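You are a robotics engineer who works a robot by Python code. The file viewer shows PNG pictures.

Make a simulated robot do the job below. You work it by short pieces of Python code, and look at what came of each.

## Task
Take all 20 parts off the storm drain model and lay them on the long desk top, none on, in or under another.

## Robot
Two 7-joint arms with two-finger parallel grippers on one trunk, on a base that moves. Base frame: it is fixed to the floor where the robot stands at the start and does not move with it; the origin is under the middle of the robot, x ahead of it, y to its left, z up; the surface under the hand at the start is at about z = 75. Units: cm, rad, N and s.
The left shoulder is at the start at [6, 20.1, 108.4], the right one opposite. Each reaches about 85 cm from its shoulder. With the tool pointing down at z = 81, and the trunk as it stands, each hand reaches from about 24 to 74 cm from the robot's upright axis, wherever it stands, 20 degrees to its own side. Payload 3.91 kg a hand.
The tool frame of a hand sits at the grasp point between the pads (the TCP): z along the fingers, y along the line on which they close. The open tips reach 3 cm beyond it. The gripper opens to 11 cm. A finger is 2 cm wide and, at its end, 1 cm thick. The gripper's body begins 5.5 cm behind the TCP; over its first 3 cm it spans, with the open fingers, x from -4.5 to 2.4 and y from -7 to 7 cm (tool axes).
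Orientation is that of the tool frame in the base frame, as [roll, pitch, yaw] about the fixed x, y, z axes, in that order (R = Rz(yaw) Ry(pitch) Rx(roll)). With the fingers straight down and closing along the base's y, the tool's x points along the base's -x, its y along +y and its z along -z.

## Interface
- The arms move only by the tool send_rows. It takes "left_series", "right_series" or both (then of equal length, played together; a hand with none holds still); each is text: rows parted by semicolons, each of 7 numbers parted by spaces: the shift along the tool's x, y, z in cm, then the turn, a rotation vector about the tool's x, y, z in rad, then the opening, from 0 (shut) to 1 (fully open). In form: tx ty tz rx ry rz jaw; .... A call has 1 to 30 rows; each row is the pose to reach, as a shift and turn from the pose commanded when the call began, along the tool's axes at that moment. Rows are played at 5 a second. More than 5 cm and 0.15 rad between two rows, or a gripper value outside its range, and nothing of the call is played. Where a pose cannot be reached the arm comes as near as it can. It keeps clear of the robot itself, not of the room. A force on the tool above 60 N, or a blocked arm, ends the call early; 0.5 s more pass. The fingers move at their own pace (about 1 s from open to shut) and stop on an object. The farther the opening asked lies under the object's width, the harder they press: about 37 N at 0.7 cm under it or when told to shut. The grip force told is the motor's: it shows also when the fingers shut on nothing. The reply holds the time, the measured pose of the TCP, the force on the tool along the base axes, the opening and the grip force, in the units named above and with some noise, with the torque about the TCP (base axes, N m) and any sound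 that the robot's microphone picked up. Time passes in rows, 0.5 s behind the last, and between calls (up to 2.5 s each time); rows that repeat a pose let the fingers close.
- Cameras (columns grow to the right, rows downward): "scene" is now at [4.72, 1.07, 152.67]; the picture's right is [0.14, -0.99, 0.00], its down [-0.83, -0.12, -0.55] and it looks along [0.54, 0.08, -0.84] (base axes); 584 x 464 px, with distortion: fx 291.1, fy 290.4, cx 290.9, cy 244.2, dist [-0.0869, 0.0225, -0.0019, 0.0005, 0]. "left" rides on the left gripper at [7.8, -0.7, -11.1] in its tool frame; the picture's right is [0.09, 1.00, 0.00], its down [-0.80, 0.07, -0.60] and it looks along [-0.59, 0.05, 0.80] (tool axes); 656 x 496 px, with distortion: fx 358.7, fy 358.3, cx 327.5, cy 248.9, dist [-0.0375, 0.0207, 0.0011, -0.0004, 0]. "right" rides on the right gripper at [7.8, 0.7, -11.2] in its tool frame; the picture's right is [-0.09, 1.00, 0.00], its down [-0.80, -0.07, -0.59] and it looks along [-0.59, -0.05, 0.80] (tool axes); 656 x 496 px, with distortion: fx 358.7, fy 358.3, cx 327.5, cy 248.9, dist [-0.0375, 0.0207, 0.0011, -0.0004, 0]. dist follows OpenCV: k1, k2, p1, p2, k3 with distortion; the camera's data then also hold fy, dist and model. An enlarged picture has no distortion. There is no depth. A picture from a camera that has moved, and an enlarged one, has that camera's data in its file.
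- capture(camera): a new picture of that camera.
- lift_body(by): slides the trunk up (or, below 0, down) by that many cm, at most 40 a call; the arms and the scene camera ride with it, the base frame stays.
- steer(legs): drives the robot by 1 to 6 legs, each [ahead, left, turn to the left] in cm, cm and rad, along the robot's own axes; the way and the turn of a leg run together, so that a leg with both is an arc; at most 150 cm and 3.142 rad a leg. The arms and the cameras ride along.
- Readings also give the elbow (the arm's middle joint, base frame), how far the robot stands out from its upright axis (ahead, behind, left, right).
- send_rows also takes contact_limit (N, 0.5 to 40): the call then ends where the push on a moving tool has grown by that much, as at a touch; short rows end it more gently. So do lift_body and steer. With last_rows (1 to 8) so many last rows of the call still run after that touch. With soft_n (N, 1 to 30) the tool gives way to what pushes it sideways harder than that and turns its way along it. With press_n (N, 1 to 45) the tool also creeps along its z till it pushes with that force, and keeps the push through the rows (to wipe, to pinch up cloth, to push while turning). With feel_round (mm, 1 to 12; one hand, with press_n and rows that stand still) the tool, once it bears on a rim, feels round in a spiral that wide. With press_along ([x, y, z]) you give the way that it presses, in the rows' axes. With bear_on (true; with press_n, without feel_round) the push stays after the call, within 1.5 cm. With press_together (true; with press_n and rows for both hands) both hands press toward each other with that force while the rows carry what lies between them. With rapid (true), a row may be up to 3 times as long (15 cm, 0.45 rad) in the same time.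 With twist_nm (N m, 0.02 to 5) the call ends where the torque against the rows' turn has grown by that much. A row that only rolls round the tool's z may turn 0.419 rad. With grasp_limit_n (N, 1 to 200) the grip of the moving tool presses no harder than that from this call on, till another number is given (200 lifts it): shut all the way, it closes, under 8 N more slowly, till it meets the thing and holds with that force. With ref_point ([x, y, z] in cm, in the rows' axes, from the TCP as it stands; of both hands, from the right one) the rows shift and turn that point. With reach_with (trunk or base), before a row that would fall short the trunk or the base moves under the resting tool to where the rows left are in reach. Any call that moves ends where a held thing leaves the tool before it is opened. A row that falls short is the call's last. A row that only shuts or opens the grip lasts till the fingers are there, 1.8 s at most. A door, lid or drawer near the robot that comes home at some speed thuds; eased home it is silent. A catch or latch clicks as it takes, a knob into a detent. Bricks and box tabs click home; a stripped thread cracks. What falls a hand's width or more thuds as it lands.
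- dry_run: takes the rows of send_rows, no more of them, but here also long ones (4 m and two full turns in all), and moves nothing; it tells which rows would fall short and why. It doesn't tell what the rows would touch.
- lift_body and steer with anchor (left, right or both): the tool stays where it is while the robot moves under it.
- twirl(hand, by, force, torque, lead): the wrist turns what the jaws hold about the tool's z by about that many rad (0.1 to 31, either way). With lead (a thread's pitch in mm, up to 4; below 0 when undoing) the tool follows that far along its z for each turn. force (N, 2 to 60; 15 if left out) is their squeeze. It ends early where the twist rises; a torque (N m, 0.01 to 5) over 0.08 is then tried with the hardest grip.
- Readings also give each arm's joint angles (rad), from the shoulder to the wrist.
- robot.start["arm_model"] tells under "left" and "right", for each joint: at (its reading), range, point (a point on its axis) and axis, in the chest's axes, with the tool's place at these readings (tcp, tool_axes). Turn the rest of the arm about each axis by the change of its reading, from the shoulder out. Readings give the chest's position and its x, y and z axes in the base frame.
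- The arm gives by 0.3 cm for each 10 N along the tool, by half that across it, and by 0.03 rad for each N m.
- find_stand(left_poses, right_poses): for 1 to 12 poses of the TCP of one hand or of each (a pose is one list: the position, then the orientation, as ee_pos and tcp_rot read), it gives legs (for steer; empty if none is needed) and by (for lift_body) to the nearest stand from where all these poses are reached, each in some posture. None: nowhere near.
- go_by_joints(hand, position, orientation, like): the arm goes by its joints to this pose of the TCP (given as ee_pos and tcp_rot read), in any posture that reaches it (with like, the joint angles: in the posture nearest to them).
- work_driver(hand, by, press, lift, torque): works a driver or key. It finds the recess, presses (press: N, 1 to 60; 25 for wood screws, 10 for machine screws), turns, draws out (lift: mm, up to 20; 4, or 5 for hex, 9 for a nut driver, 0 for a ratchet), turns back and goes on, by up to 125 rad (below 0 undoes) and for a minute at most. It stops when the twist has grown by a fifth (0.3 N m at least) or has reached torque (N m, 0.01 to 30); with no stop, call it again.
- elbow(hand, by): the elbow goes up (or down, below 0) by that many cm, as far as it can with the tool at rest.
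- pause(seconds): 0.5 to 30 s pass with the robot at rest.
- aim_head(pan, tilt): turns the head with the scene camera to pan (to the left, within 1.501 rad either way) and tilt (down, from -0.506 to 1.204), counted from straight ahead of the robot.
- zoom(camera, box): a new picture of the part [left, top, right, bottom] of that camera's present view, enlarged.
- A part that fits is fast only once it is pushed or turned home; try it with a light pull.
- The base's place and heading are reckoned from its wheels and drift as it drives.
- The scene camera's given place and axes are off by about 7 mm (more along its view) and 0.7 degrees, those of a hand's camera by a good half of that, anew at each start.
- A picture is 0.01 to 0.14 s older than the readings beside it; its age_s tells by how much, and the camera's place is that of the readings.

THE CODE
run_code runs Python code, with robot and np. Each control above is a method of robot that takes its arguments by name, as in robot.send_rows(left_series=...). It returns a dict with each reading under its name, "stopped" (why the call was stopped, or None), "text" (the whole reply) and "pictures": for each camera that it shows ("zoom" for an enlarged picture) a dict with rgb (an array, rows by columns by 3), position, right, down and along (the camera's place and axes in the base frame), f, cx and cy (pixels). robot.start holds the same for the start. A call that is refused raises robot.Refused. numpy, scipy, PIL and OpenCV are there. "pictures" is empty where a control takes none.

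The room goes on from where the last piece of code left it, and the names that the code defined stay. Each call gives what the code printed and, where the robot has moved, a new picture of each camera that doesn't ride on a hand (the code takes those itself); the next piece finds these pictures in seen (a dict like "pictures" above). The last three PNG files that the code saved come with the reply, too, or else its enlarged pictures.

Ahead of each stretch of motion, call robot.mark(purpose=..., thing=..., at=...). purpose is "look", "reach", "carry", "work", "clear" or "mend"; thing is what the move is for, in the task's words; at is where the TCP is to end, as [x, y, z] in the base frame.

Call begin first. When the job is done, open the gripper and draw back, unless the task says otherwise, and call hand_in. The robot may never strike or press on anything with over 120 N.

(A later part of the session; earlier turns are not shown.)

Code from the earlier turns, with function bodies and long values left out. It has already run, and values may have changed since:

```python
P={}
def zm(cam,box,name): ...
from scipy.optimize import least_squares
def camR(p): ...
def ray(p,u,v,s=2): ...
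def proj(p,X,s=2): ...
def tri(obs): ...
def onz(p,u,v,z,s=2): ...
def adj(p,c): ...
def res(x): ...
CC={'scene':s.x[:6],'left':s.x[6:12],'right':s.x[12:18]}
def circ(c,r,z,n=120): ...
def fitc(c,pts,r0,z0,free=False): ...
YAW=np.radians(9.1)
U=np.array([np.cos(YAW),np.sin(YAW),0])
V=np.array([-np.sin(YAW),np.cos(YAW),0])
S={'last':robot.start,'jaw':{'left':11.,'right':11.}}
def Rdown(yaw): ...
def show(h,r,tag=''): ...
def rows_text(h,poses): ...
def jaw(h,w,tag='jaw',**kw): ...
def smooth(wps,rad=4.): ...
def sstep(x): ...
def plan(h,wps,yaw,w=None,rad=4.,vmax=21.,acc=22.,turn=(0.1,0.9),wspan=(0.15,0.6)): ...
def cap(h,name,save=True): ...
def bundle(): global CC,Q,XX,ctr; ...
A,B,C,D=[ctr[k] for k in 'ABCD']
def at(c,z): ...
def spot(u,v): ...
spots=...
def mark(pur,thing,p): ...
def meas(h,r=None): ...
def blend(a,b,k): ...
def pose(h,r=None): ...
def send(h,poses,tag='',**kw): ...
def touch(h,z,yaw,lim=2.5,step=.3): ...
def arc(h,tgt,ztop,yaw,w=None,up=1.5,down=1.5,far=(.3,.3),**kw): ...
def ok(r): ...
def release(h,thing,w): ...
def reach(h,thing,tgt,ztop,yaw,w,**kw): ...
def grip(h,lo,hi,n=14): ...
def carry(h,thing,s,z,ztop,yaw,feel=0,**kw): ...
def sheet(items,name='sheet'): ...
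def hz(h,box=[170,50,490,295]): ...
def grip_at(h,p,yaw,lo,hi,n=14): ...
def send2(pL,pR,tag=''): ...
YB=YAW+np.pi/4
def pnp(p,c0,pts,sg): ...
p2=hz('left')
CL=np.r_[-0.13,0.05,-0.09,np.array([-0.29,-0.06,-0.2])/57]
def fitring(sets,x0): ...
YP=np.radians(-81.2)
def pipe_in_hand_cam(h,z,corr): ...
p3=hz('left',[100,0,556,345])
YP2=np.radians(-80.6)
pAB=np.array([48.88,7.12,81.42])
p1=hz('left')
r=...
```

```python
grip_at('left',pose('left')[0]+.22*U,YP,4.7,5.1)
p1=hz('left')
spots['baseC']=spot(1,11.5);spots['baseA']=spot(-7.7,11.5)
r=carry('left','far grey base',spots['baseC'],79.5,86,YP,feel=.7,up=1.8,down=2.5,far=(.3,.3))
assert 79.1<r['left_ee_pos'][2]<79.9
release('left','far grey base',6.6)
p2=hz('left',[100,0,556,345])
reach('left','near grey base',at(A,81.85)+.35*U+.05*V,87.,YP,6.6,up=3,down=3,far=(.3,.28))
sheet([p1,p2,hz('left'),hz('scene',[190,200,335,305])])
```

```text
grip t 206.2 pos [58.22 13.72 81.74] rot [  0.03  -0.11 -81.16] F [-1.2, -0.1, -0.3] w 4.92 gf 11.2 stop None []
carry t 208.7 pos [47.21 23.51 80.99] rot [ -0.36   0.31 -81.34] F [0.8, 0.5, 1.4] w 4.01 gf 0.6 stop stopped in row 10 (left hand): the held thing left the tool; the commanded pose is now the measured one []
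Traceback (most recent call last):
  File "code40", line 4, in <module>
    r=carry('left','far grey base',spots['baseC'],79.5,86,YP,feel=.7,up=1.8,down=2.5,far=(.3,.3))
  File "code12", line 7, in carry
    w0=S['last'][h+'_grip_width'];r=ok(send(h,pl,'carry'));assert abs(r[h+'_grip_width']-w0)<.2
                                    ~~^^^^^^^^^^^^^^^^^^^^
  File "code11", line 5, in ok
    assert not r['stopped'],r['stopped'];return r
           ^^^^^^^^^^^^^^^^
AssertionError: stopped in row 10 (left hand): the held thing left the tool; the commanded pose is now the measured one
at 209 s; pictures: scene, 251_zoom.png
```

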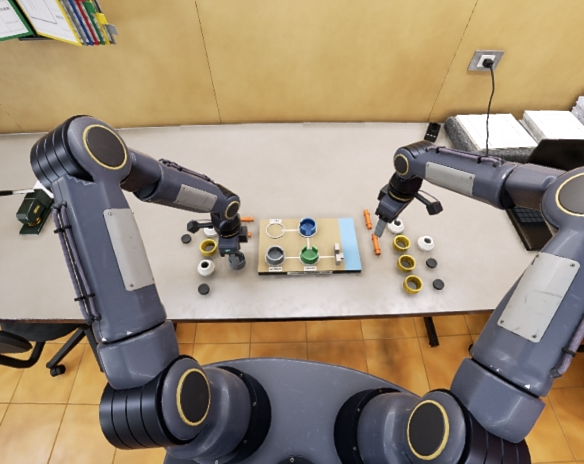

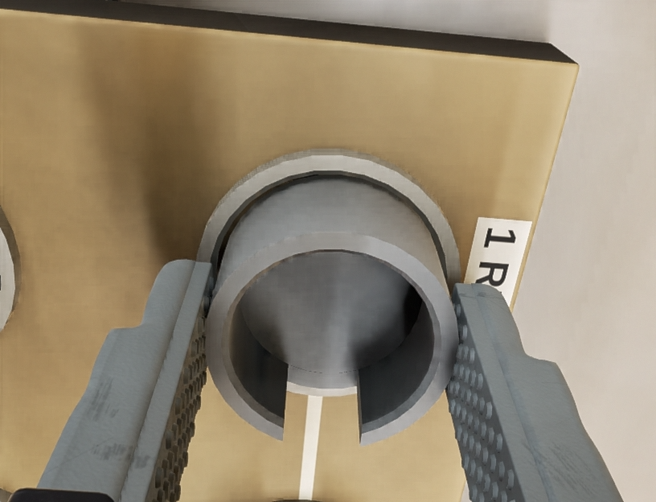

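```python
print(S['last']['text'])
cap('left','l7')
zm('scene',[190,205,300,290],'s9')
```

```text
clock: 208.7
left_ee_pos: [47.21, 23.51, 80.99]
left_tcp_rot: [-3.134, 0.0, 1.722]
left_contact_force: [0.8, 0.5, 1.4]
left_ft_torque: [-0.05, 0.02, -0.02]
left_grip_width: 4.01
left_grasp_force: 0.6
left_joint angles: [0.225, 0.869, 0.129, 1.749, -0.801, 0.641, -0.883]
left_elbow: [31.26, 33.21, 127.02]
right_ee_pos: [56.01, -17.65, 90.81]
right_tcp_rot: [3.141, 0.0, -2.2]
right_contact_force: [-0.3, 0.4, 0.4]
right_ft_torque: [0.03, -0.02, 0.01]
right_grip_width: 6.64
right_grasp_force: 0.1
right_joint angles: [0.222, 0.922, 0.487, 1.391, -0.84, 1.108, -0.372]
right_elbow: [32.3, -32.81, 125.5]
left joints allow a turn about the tool's z of: [2.269, -5.411]
trunk travel left (down, up): [-52.7, 6.3]
robot x, y, heading: [0.05, -0.15, 0.002]
stands out: [62.0, 28.7, 40.2, 40.6]
chest position: [0.21, 0.0, 108.23]
chest axes: [[1.0, 0.0, -0.0025], [0.0, 1.0, -0.0001], [0.0025, 0.0001, 1.0]]
head pan, tilt: [0.138, 0.986]
stopped in row 10 (left hand): the held thing left the tool; the commanded pose is now the measured one
s9 {'position': array([  4.82,   1.05, 152.59]), 'right': array([ 0.14, -0.99, -0.  ]), 'down': array([-0.83, -0.12, -0.55]), 'along': array([ 0.54,  0.08, -0.84]), 'f': 1525.3, 'cx': 536.0, 'cy': 212.8, 'age_s': 0.103} (462, 584, 3)
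at 211 s; pictures: l7.png, s9.png
```

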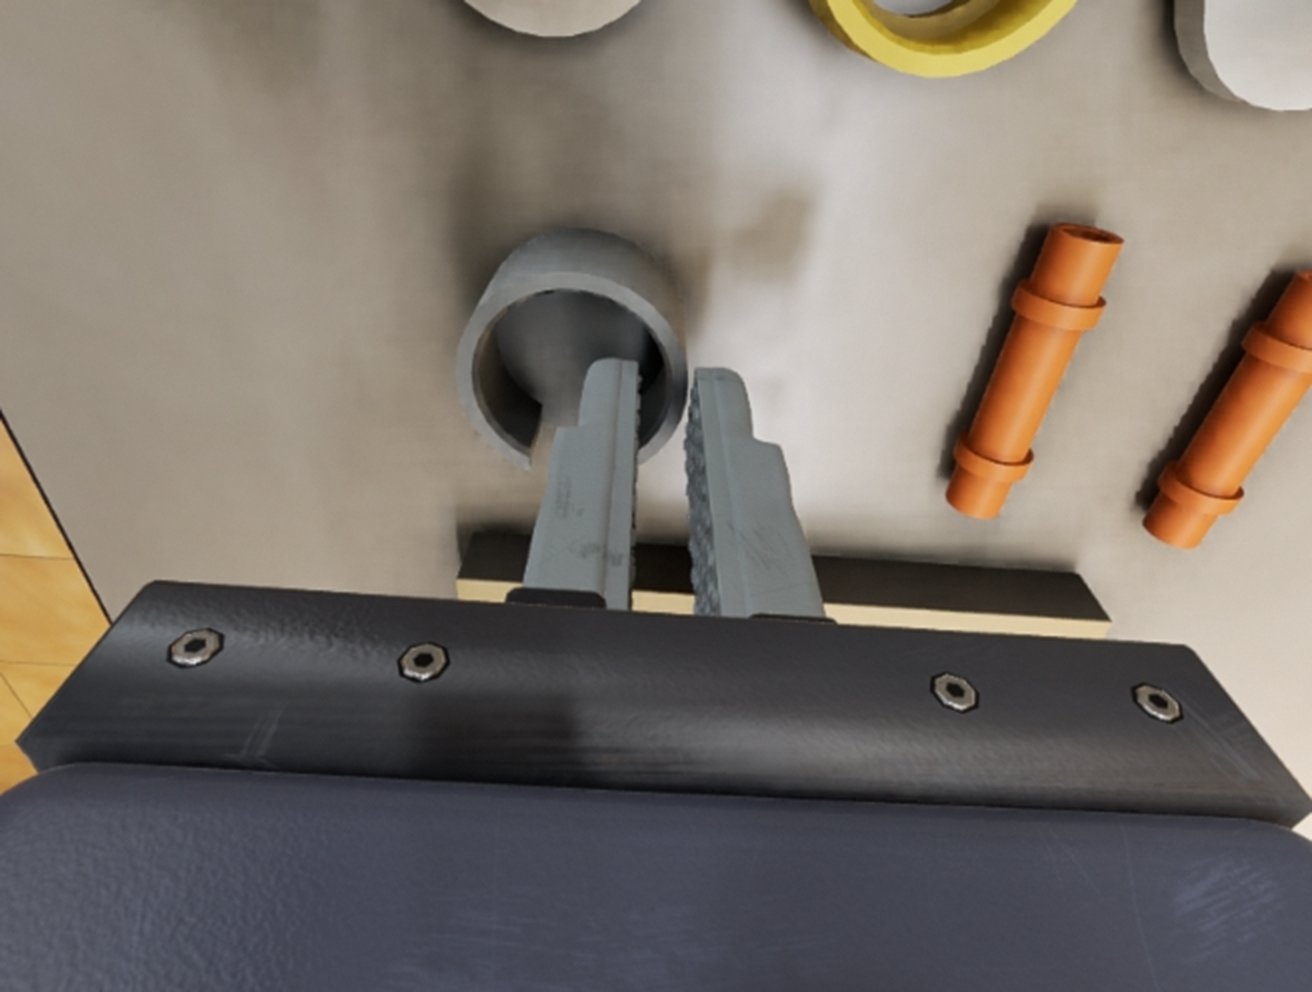

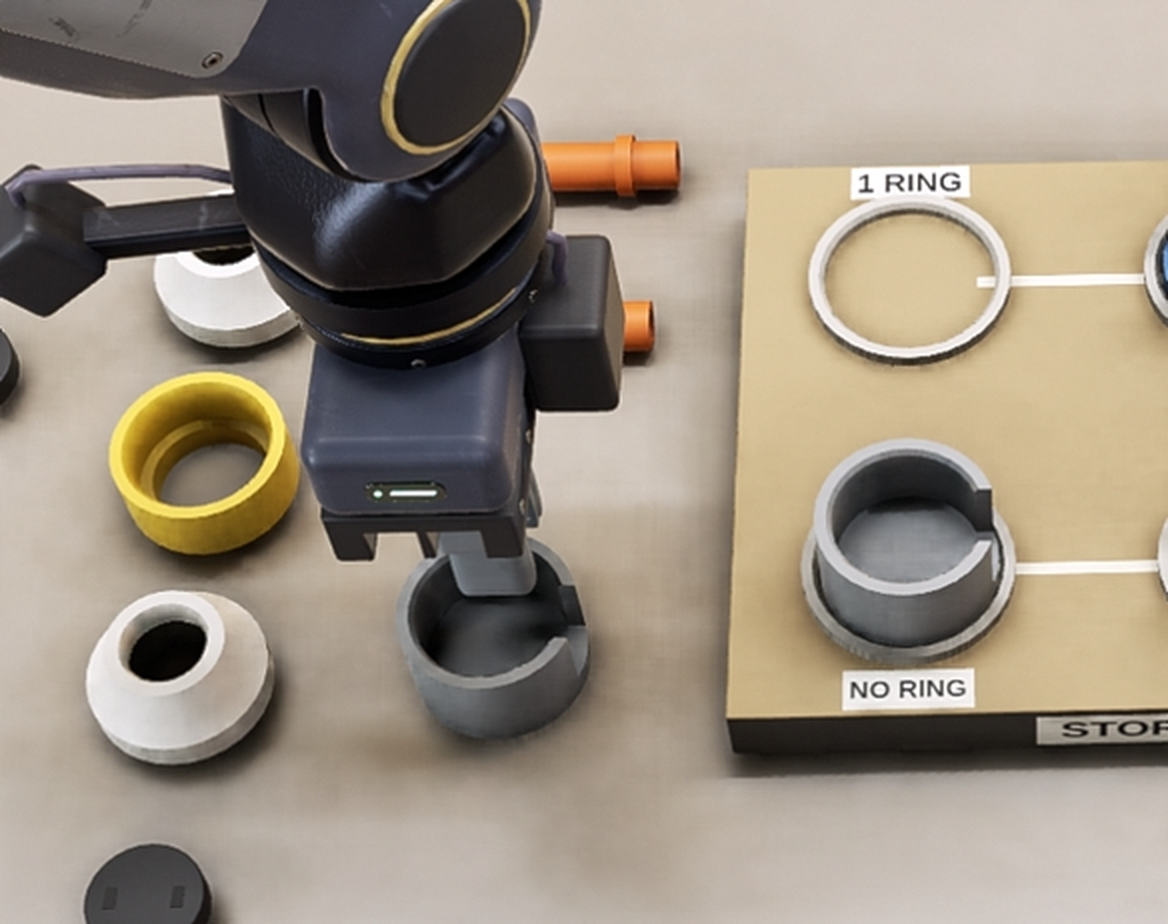

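```python
ql=adj(P['l7'],CL);qs=adj(P['s9'],CC['scene'])
x,fn=fitring([(ql,[(456,370),(570,271),(687,370),(490,302),(650,305),(480,437),(528,468)]),(qs,[(396,615),(475,688),(425,672),(545,668),(582,612),(420,565)])],[45,23.3,78.6,0,0]);print(x[:3],np.degrees(x[3:]),fn)
bc=x[:3].copy()
p0,R0=pose('left');R1=Rdown(YP)
mark('mend','far grey base',at(bc,79.2))
t=at(bc+.15*U,82.5)
pl=[(p0,R0,2.2),(at(p0,81.2),R0,2.2),(at(p0,82.0),R1,2.2),(at(p0*.85+t*.15,82.6),R1,3),(at(p0*.5+t*.5,82.8),R1,5),(at(p0*.15+t*.85,82.7),R1,6.6),(t,R1,6.6)]
r=send('left',pl)
zm('left',[170,50,490,295],'l8')
zm('scene',[190,205,300,290],'s9')
```

```text
[45.33 23.43 77.95] [ 2.29 -0.34] [ 0.03  0.09  0.12 -0.01  0.07  0.09  0.03  0.05  0.01  0.01  0.08  0.14  0.07]
 t 212.9 pos [45.62 23.46 82.59] rot [ -0.13   0.19 -81.22] F [-1.0, 0.7, 0.8] w 6.63 gf 0.0 stop None []
l8 {'position': array([43.75, 31.05, 93.74]), 'right': array([ 0.97,  0.24, -0.  ]), 'down': array([ 0.19, -0.78,  0.59]), 'along': array([ 0.14, -0.58, -0.8 ]), 'f': 723.1, 'cx': 322.4, 'cy': 408.1, 'age_s': 0.097} (502, 656, 3)
s9 {'position': array([  4.81,   1.05, 152.59]), 'right': array([ 0.14, -0.99, -0.  ]), 'down': array([-0.83, -0.12, -0.55]), 'along': array([ 0.54,  0.08, -0.84]), 'f': 1525.3, 'cx': 536.0, 'cy': 212.8, 'age_s': 0.114} (462, 584, 3)
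at 213 s; pictures: scene, l8.png, s9.png
```

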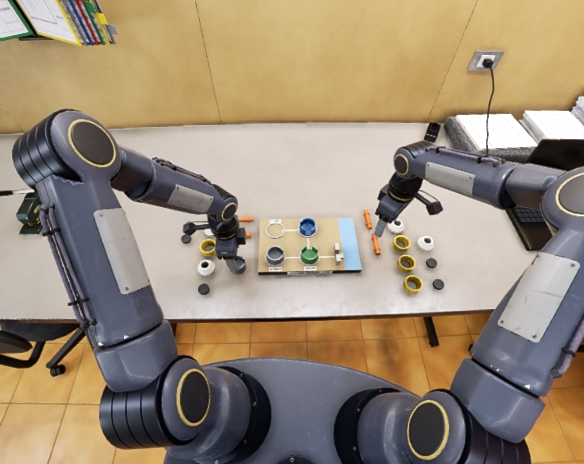

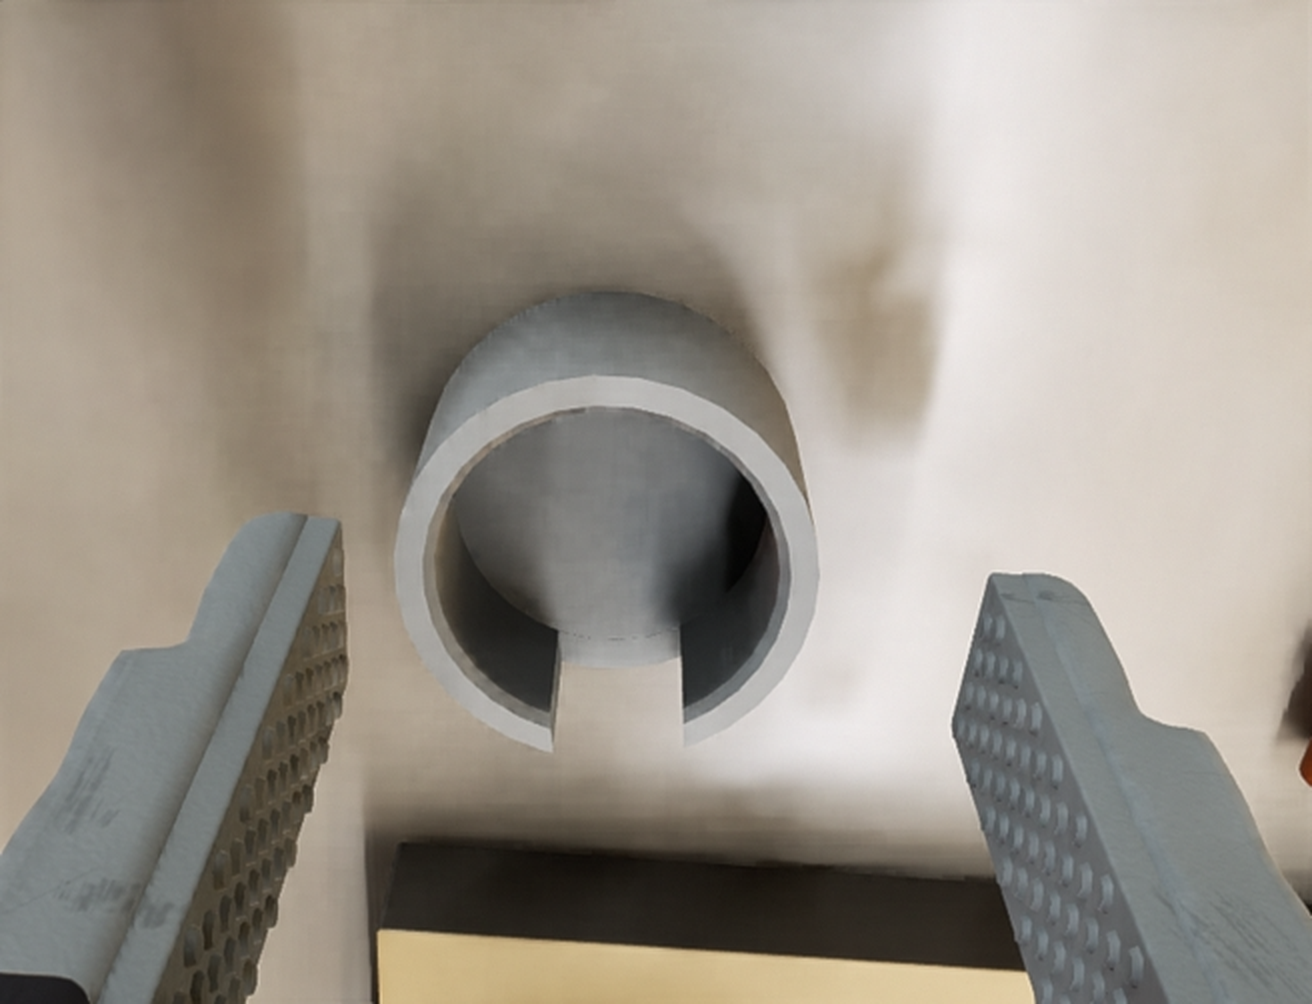

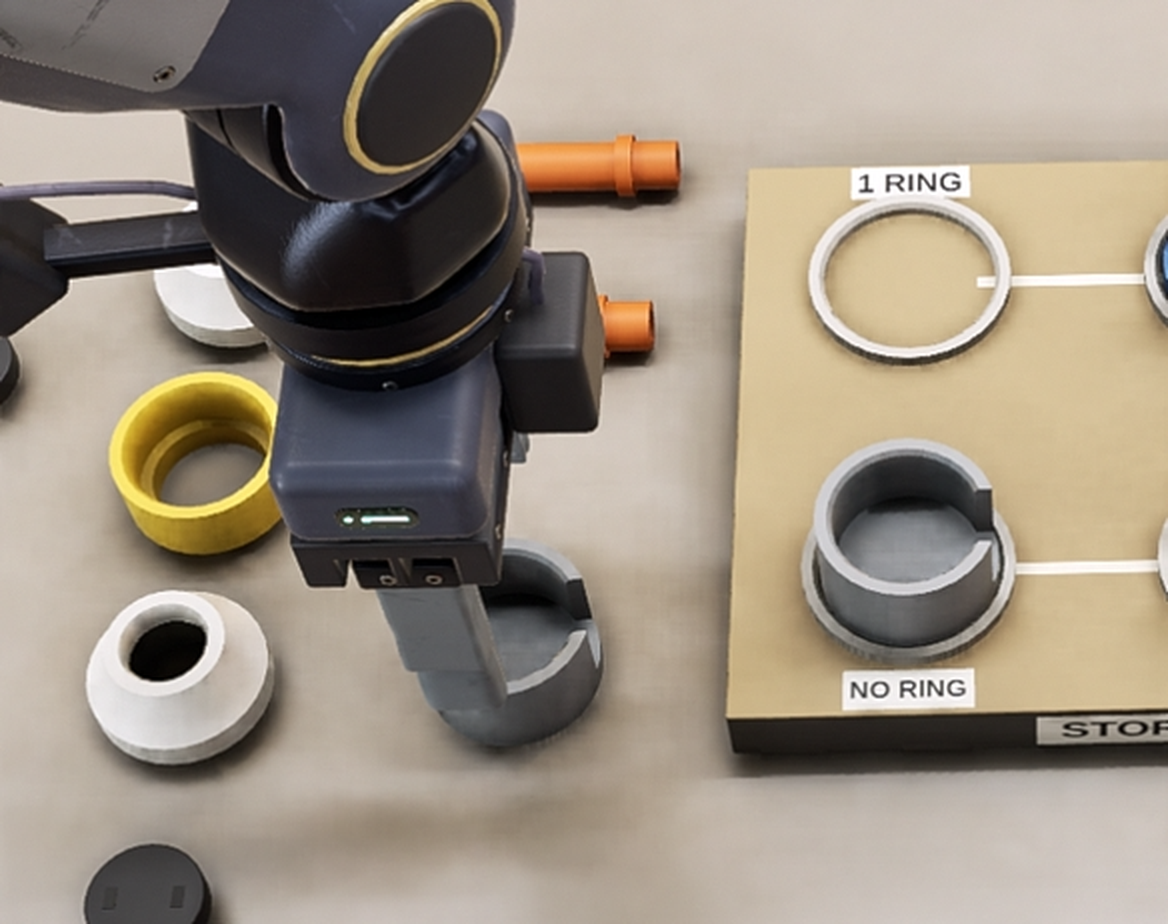

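```python
ql=adj(P['l8'],CL);pm,Rm=meas('left')
tipc=np.mean([onz(ql,*uv,pm[2]-2.68) for uv in[(341,520),(348,665),(991,574),(952,724)]],0)
pts=np.array([onz(ql,*uv,78.6)[:2] for uv in[(395,570),(610,376),(818,565),(450,437),(765,440),(450,690),(765,692),(553,752),(684,747)]])
s_=least_squares(lambda x:np.linalg.norm(pts-x[:2],axis=1)-x[2],[45,23,2.5]);print(s_.x,s_.fun,tipc,pm,pose('left')[0])
d=s_.x[:2]-tipc[:2];t=at(pose('left')[0][:2]+d,79.15);print(t)
assert np.linalg.norm(d)<1.2
ok(send('left',plan('left',[at(t,81.8),t],YP,rad=1,acc=9)))
grip('left',4.7,5.1,n=28)
p1=hz('left')
s=spot(1.5,11.5)
mark('mend','far grey base',at(s,79.15))
ok(send('left',arc('left',at(s,79.8),81.2,YP,0,up=.5,down=.4,far=(.45,.45),acc=10),'carry'))
r=touch('left',78.4,YP)
sheet([p1,hz('left')])
```

```text
[45.   23.36  2.46] [ 0.01 -0.01  0.   -0.01  0.02 -0.02 -0.03  0.02  0.02] [45.56 23.68 79.91] [45.62 23.46 82.59] [45.53 23.46 82.54]
[44.97 23.14 79.15]
 t 214.8 pos [44.94 23.07 79.06] rot [  0.16  -0.06 -81.22] F [0.1, -0.1, 0.9] w 6.63 gf 0.0 stop None []
grip t 215.9 pos [44.99 23.07 79.09] rot [ -0.07  -0.02 -81.34] F [0.5, 0.5, 2.8] w 4.85 gf 25.2 stop None []
carry t 217.8 pos [47.7  23.66 79.71] rot [ -0.07  -0.02 -81.34] F [0.4, 0.1, -0.1] w 4.85 gf 25.5 stop None []
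touch t 219.2 pos [47.77 23.56 79.24] rot [ -0.07  -0.02 -81.34] F [0.3, 0.5, -0.1] w 4.85 gf 25.2 stop stopped in row 4 (left hand): the force on the tool changed by as much as was asked; the commanded pose now lies on the row's line, as far along as the tool got []
at 219 s; pictures: scene, sheet.png
```

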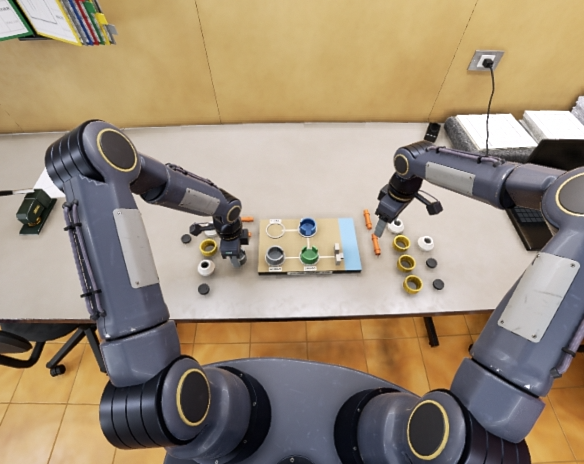

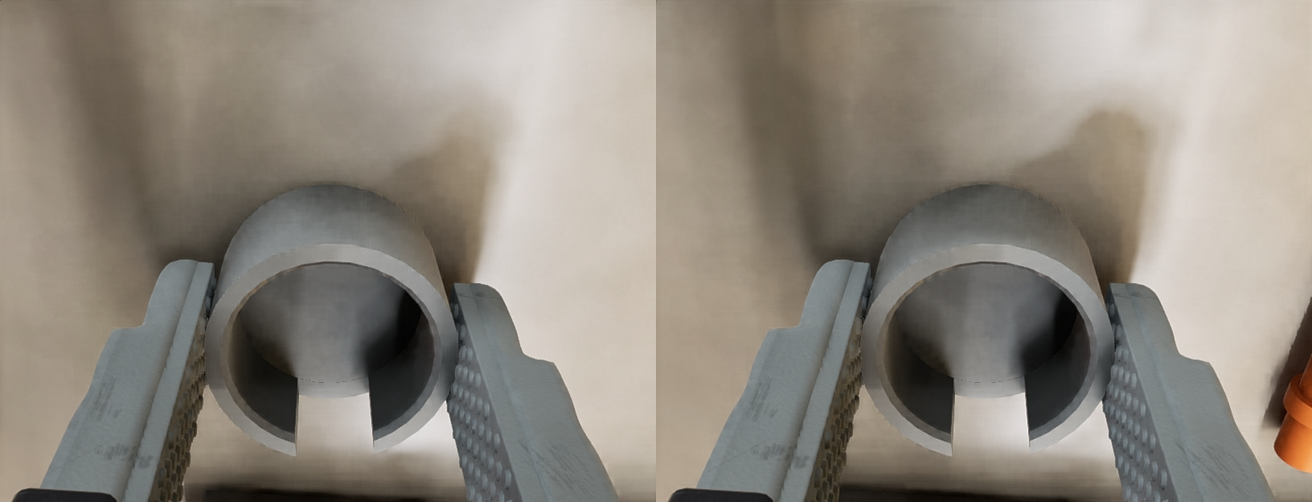

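```python
release('left','far grey base',6.6)
p2=hz('left',[100,0,556,345])
reach('left','near grey base',at(A,81.6)+.3*U+.05*V,87.,YP,6.6,up=3,down=3,far=(.35,.35),vmax=17,acc=16)
sheet([p2,hz('left'),hz('scene',[190,200,335,305])])
```

```text
open t 219.9 pos [47.76 23.56 79.27] rot [ -0.16   0.06 -81.34] F [0.4, 0.3, -0.3] w 6.63 gf 0.0 stop None []
reach t 222.6 pos [48.33 12.11 81.56] rot [ -0.16   0.06 -81.34] F [-0.5, 0.1, -0.3] w 6.63 gf 0.1 stop None []
at 223 s; pictures: scene, sheet.png
```

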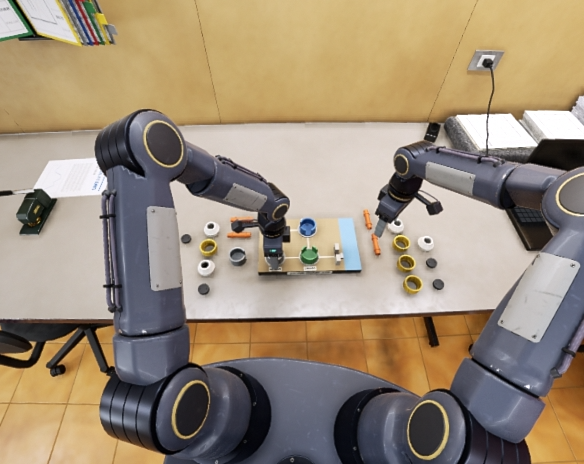

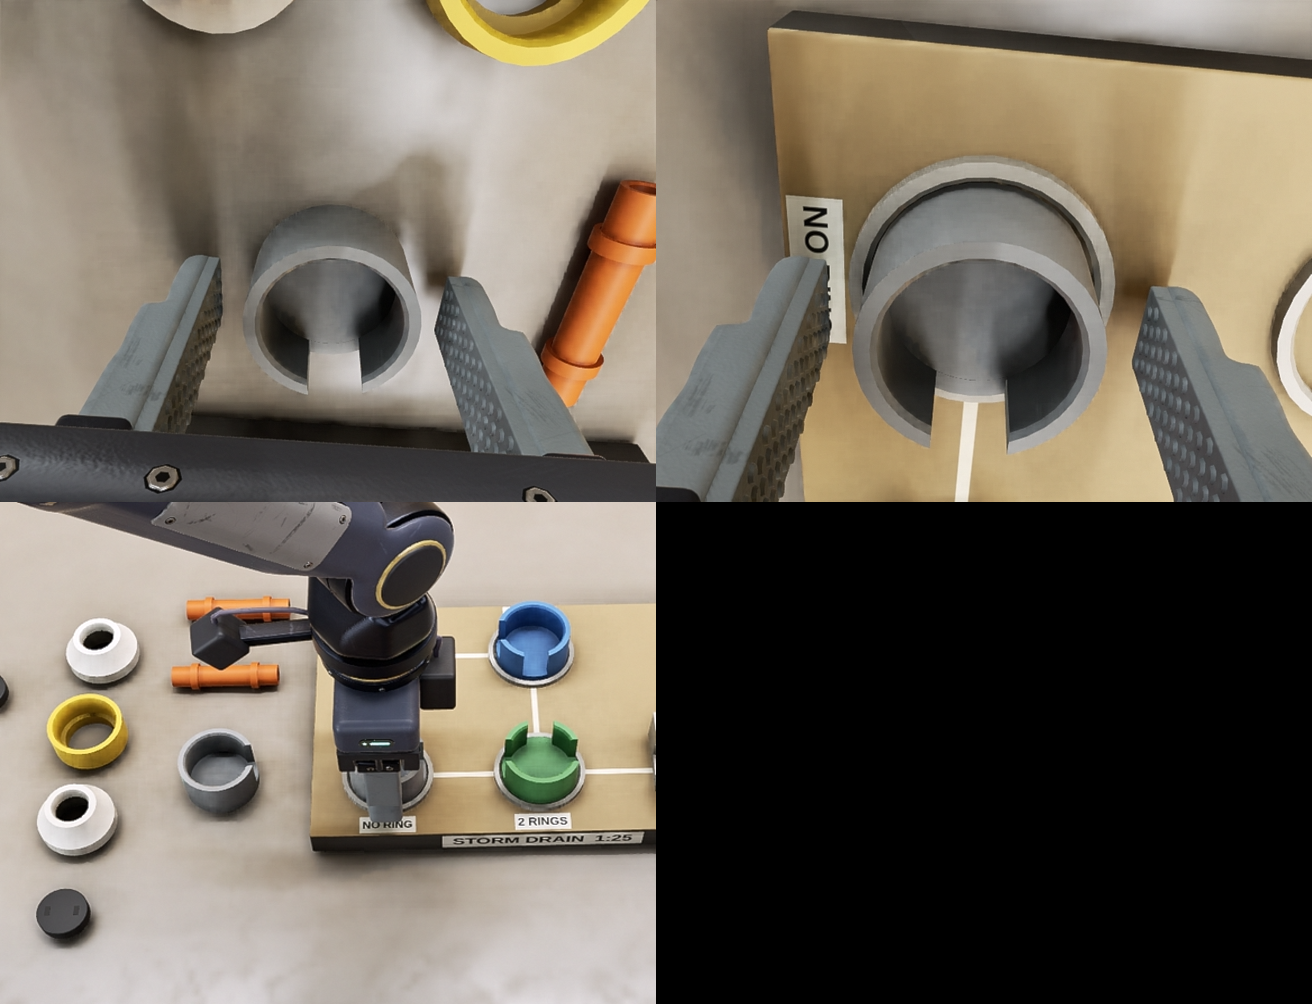

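```python
grip_at('left',pose('left')[0]-.1*U,YP,4.7,5.1,n=28)
p1=hz('left')
r=carry('left','near grey base',spots['baseA'],79.3,84.3,YP,feel=.7,up=1.3,down=1.8,far=(.3,.3),vmax=15,acc=13)
sheet([p1,hz('left'),hz('scene',[255,200,355,280]),hz('right',[0,0,656,496])])
```

```text
grip t 223.9 pos [48.29 12.08 81.53] rot [  0.07   0.02 -80.88] F [0.0, 0.9, 2.2] w 4.89 gf 25.7 stop None []
carry t 226.6 pos [38.61 22.31 80.02] rot [  0.07   0.02 -80.88] F [0.2, -0.1, -1.3] w 4.89 gf 25.6 stop None []
touch t 228.2 pos [38.82 22.18 79.18] rot [  0.07   0.02 -80.99] F [0.2, -0.5, 0.9] w 4.89 gf 24.9 stop stopped in row 5 (left hand): the force on the tool changed by as much as was asked; the commanded pose now lies on the row's line, as far along as the tool got []
at 228 s; pictures: scene, sheet.png
```

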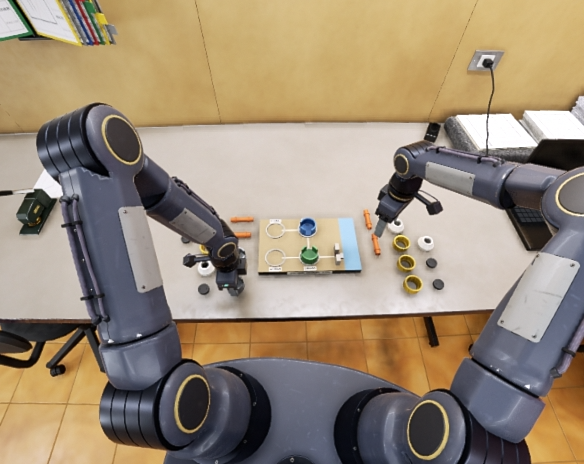

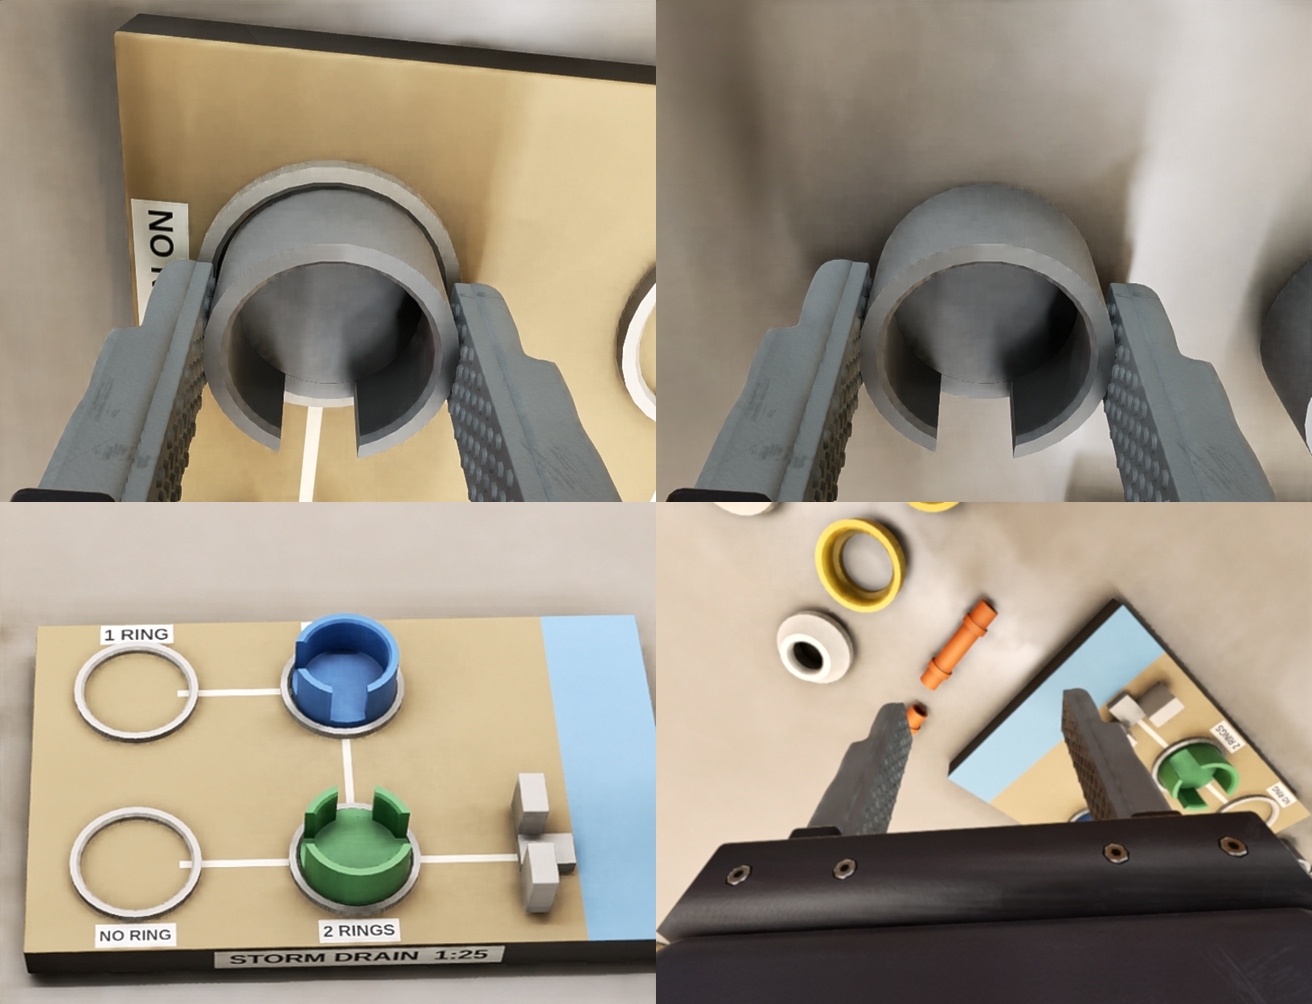

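```python
release('left','near grey base',6.6)
p,_=pose('left')
pL=plan('left',[at(p,92),np.array([44,30,104])],np.radians(-20),9,rad=[(8,8)],turn=(.3,1),wspan=(.4,.9),acc=16)
tD=at(D,81.55)+.1*U
pR=plan('right',[at(tD,90),tD],YB,6.6,rad=[(10,5)],acc=16,vmax=18)
mark('reach','blue base',tD)
ok(send2(pL,pR))
zm('right',[170,50,490,295],'r5')
```

```text
open t 228.9 pos [38.77 22.27 78.97] rot [  0.05   0.21 -80.99] F [-0.2, -0.2, -0.1] w 6.6 gf 0.0 stop None []
 left t 232.9 pos [ 44.06  29.84 103.85] rot [ -0.02   0.06 -20.37] F [0.4, -0.5, 0.1] w 9.13 gf 0.1 stop None []
 right t 232.9 pos [59.79  3.68 81.46] rot [ 0.03  0.02 53.95] F [0.5, 0.2, -0.1] w 6.64 gf 0.0 stop None []
r5 {'position': array([54.58, -2.25, 92.85]), 'right': array([-0.75,  0.66,  0.  ]), 'down': array([0.53, 0.61, 0.59]), 'along': array([ 0.39,  0.45, -0.8 ]), 'f': 723.1, 'cx': 322.4, 'cy': 408.1, 'age_s': 0.125} (502, 656, 3)
at 233 s; pictures: scene, r5.png
```

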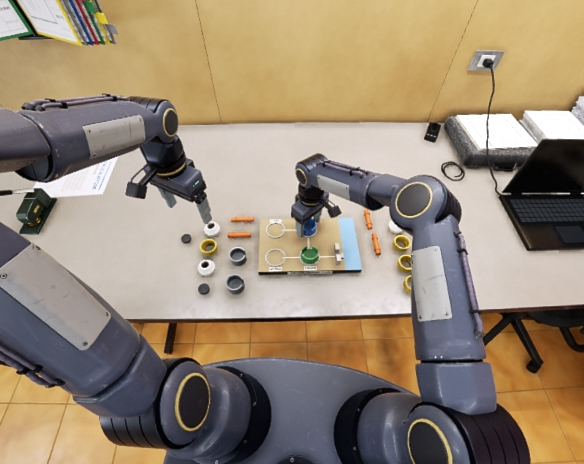

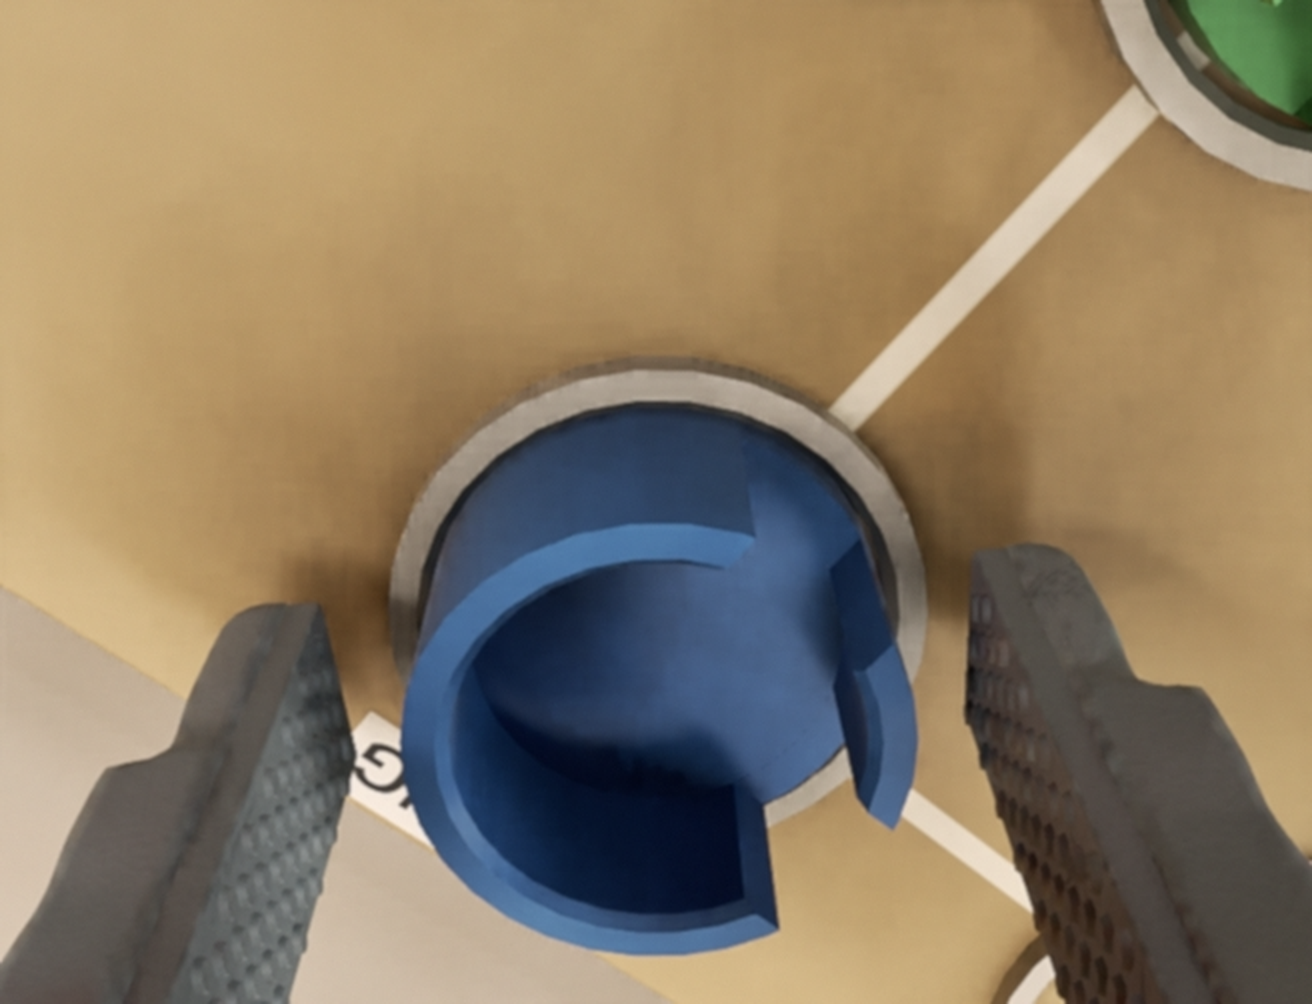

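```python
grip('right',4.7,5.1,n=28)
p1=hz('right')
spots['baseD']=spot(-3.3,-31);spots['baseB']=spot(-10.5,-31)
r=carry('right','blue base',spots['baseD'],79.2,86,YB,feel=.7,up=1.5,down=2.5,far=(.2,.25),vmax=16,acc=14)
assert 78.8<r['right_ee_pos'][2]<79.6
release('right','blue base',6.6)
p2=hz('right',[100,0,556,345])
reach('right','green base',at(B,81.58)+.08*U,86.5,YB,6.6,up=3,down=2.5,far=(.3,.2),vmax=18,acc=17)
sheet([p1,p2,hz('right'),hz('scene',[290,200,440,310])])
```

```text
grip t 234.2 pos [59.77  3.64 81.42] rot [ 0.14  0.07 53.95] F [-1.3, 1.4, -0.2] w 4.88 gf 25.6 stop None []
carry t 237.7 pos [ 49.62 -19.22  79.91] rot [ 0.    0.07 53.95] F [-0.2, -0.6, 0.3] w 4.88 gf 25.5 stop None []
touch t 239.1 pos [ 49.73 -19.14  79.06] rot [ 0.    0.07 53.95] F [-0.4, 0.5, 0.2] w 4.88 gf 25.5 stop stopped in row 5 (right hand): the force on the tool changed by as much as was asked; the commanded pose now lies on the row's line, as far along as the tool got []
open t 239.9 pos [ 49.72 -19.15  79.1 ] rot [ 0.11  0.12 53.95] F [0.2, -0.1, 0.8] w 6.6 gf 0.1 stop None []
reach t 243.1 pos [49.64  2.1  81.69] rot [ 0.    0.07 53.95] F [-0.3, 0.5, 0.4] w 6.6 gf 0.1 stop None []
at 243 s; pictures: scene, sheet.png
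```

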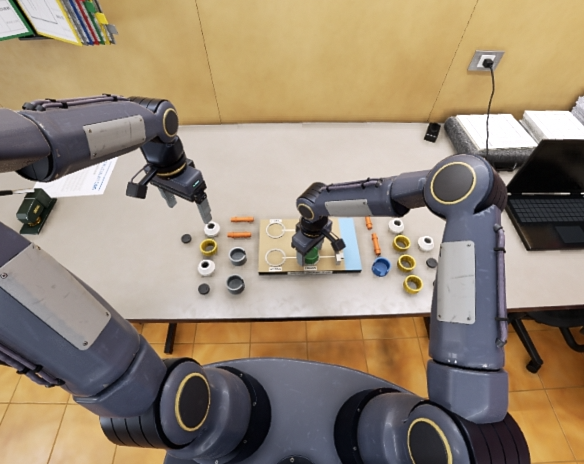

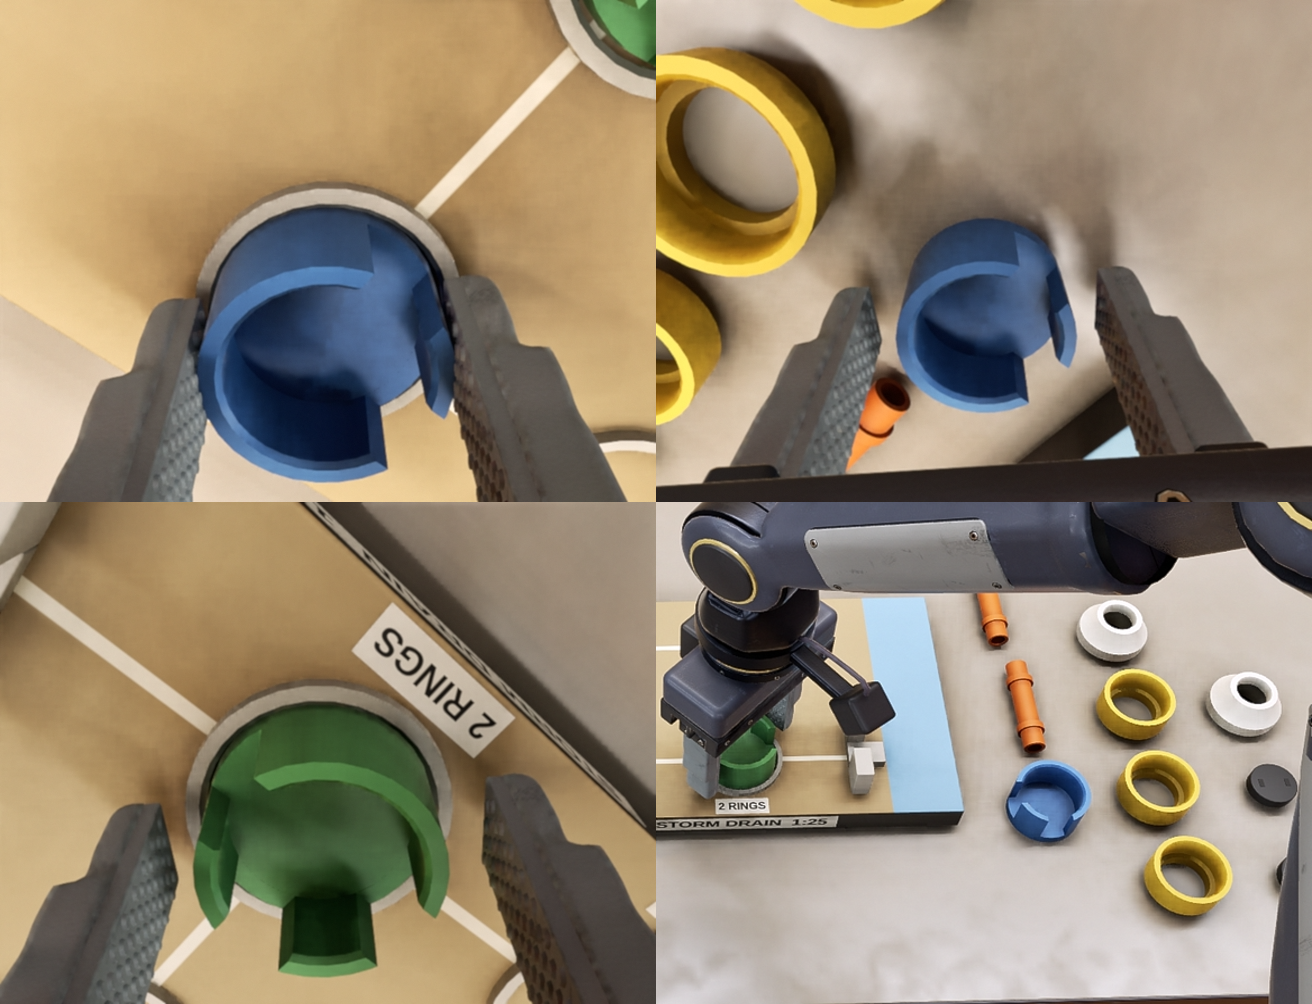

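```python
p,R=pose('right')
grip_at('right',p+R.apply([0,-.1,0.05]),YB,4.7,5.1,n=28)
p1=hz('right')
r=carry('right','green base',spots['baseB'],79.25,86,YB,feel=.7,up=1.8,down=2.5,far=(.15,.3),vmax=16,acc=14)
assert 78.8<r['right_ee_pos'][2]<79.65
release('right','green base',6.6)
p2=hz('right',[100,0,556,345])
p,_=pose('right');e=np.array([40,-24,104.])
mark('clear','green base',e)
pl=plan('right',[at(p,92),e],YAW,9,rad=[(8,8)],turn=(.3,1),wspan=(.4,.9),acc=16)
print(robot.dry_run(right_series=rows_text('right',pl))['text'])
ok(send('right',pl,'back'))
sheet([p1,p2,cap('left','le',False),cap('right','re',False)])
zm('scene',[165,170,460,330],'s10')
```

```text
grip t 244.5 pos [49.8   2.17 81.52] rot [-0.08 -0.18 54.41] F [1.4, 0.3, 0.0] w 4.89 gf 25.3 stop None []
carry t 248.0 pos [ 42.56 -20.31  79.9 ] rot [-0.08 -0.18 54.29] F [-0.2, 0.1, -0.2] w 4.89 gf 25.1 stop None []
touch t 249.4 pos [ 42.54 -20.23  79.21] rot [-0.08 -0.18 54.29] F [-0.4, -0.4, 0.4] w 4.86 gf 24.4 stop stopped in row 5 (right hand): the force on the tool changed by as much as was asked; the commanded pose now lies on the row's line, as far along as the tool got []
open t 250.3 pos [ 42.6  -20.44  79.11] rot [ 0.02 -0.12 54.29] F [0.0, 0.8, -0.8] w 6.59 gf 0.0 stop None []
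every row is in reach
back t 253.9 pos [ 40.19 -24.17 103.98] rot [0.19 0.19 9.14] F [0.3, -0.4, -0.2] w 9.09 gf 0.1 stop None []
s10 {'position': array([  4.67,   1.05, 152.59]), 'right': array([ 0.14, -0.99, -0.  ]), 'down': array([-0.83, -0.12, -0.55]), 'along': array([ 0.54,  0.08, -0.84]), 'f': 558.6, 'cx': 247.6, 'cy': 218.6, 'age_s': 0.124} (462, 584, 3)
at 254 s; pictures: scene, sheet.png, s10.png
```

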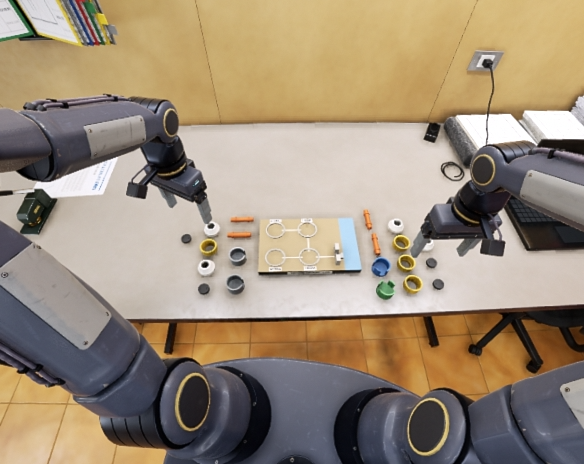

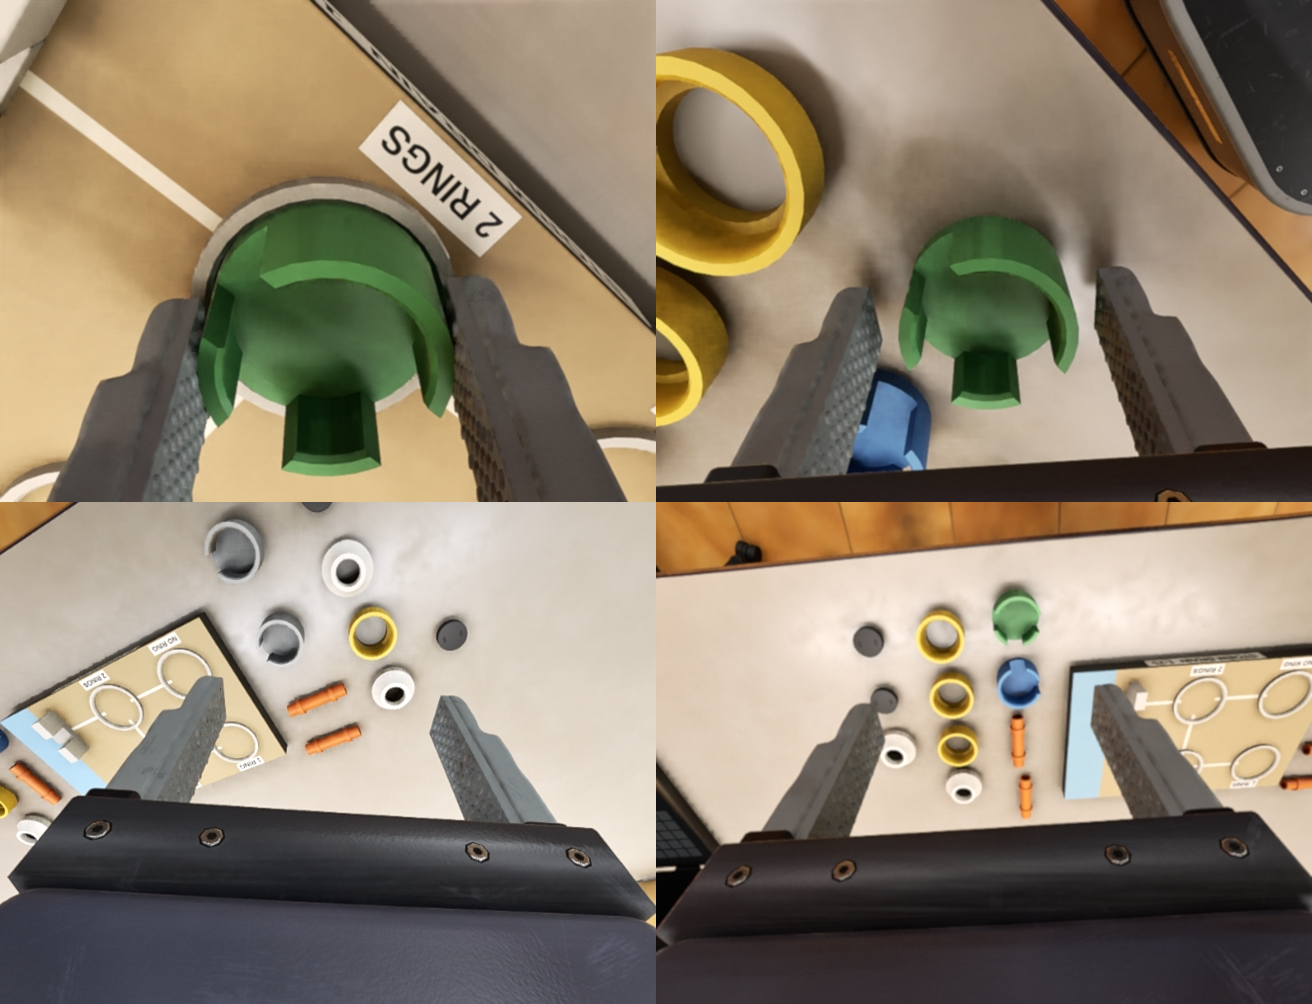

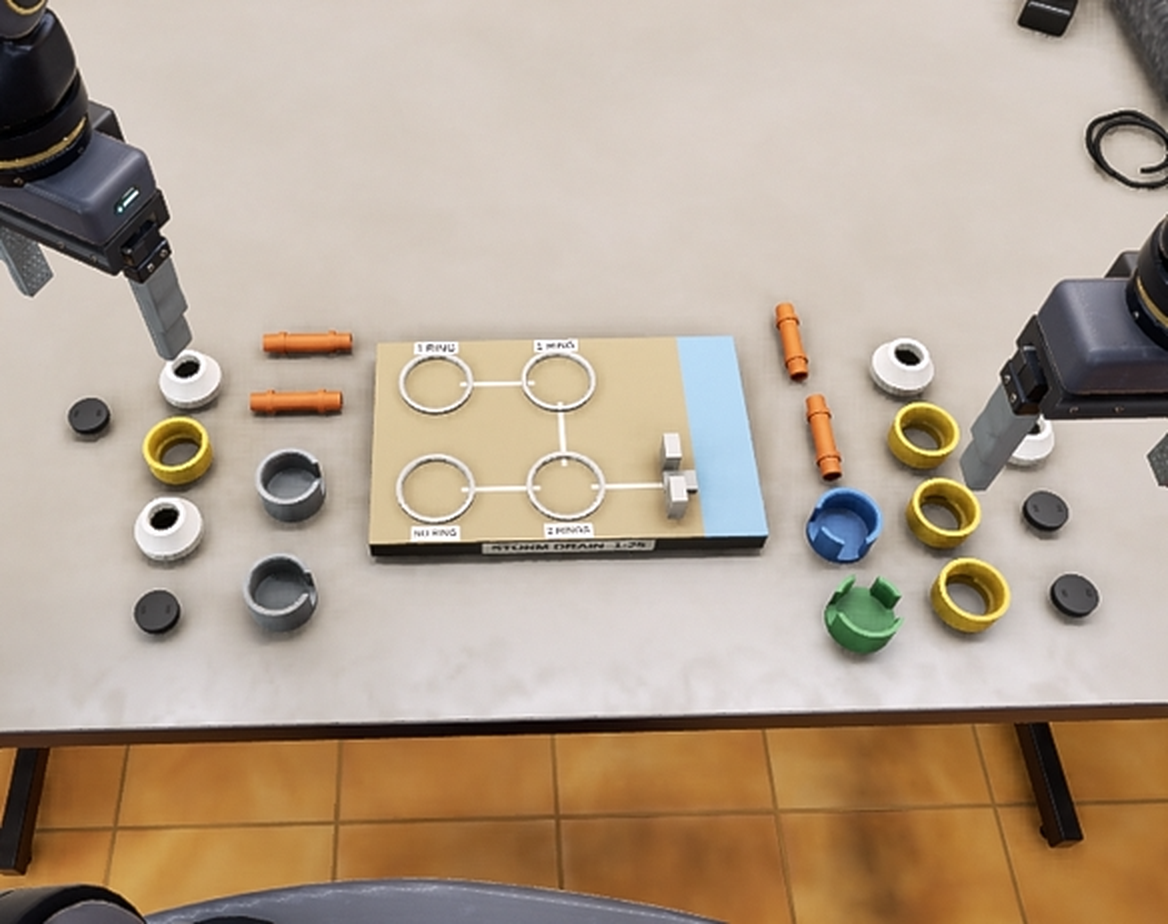

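Request:
hand_in()

```text
Handed in.
```

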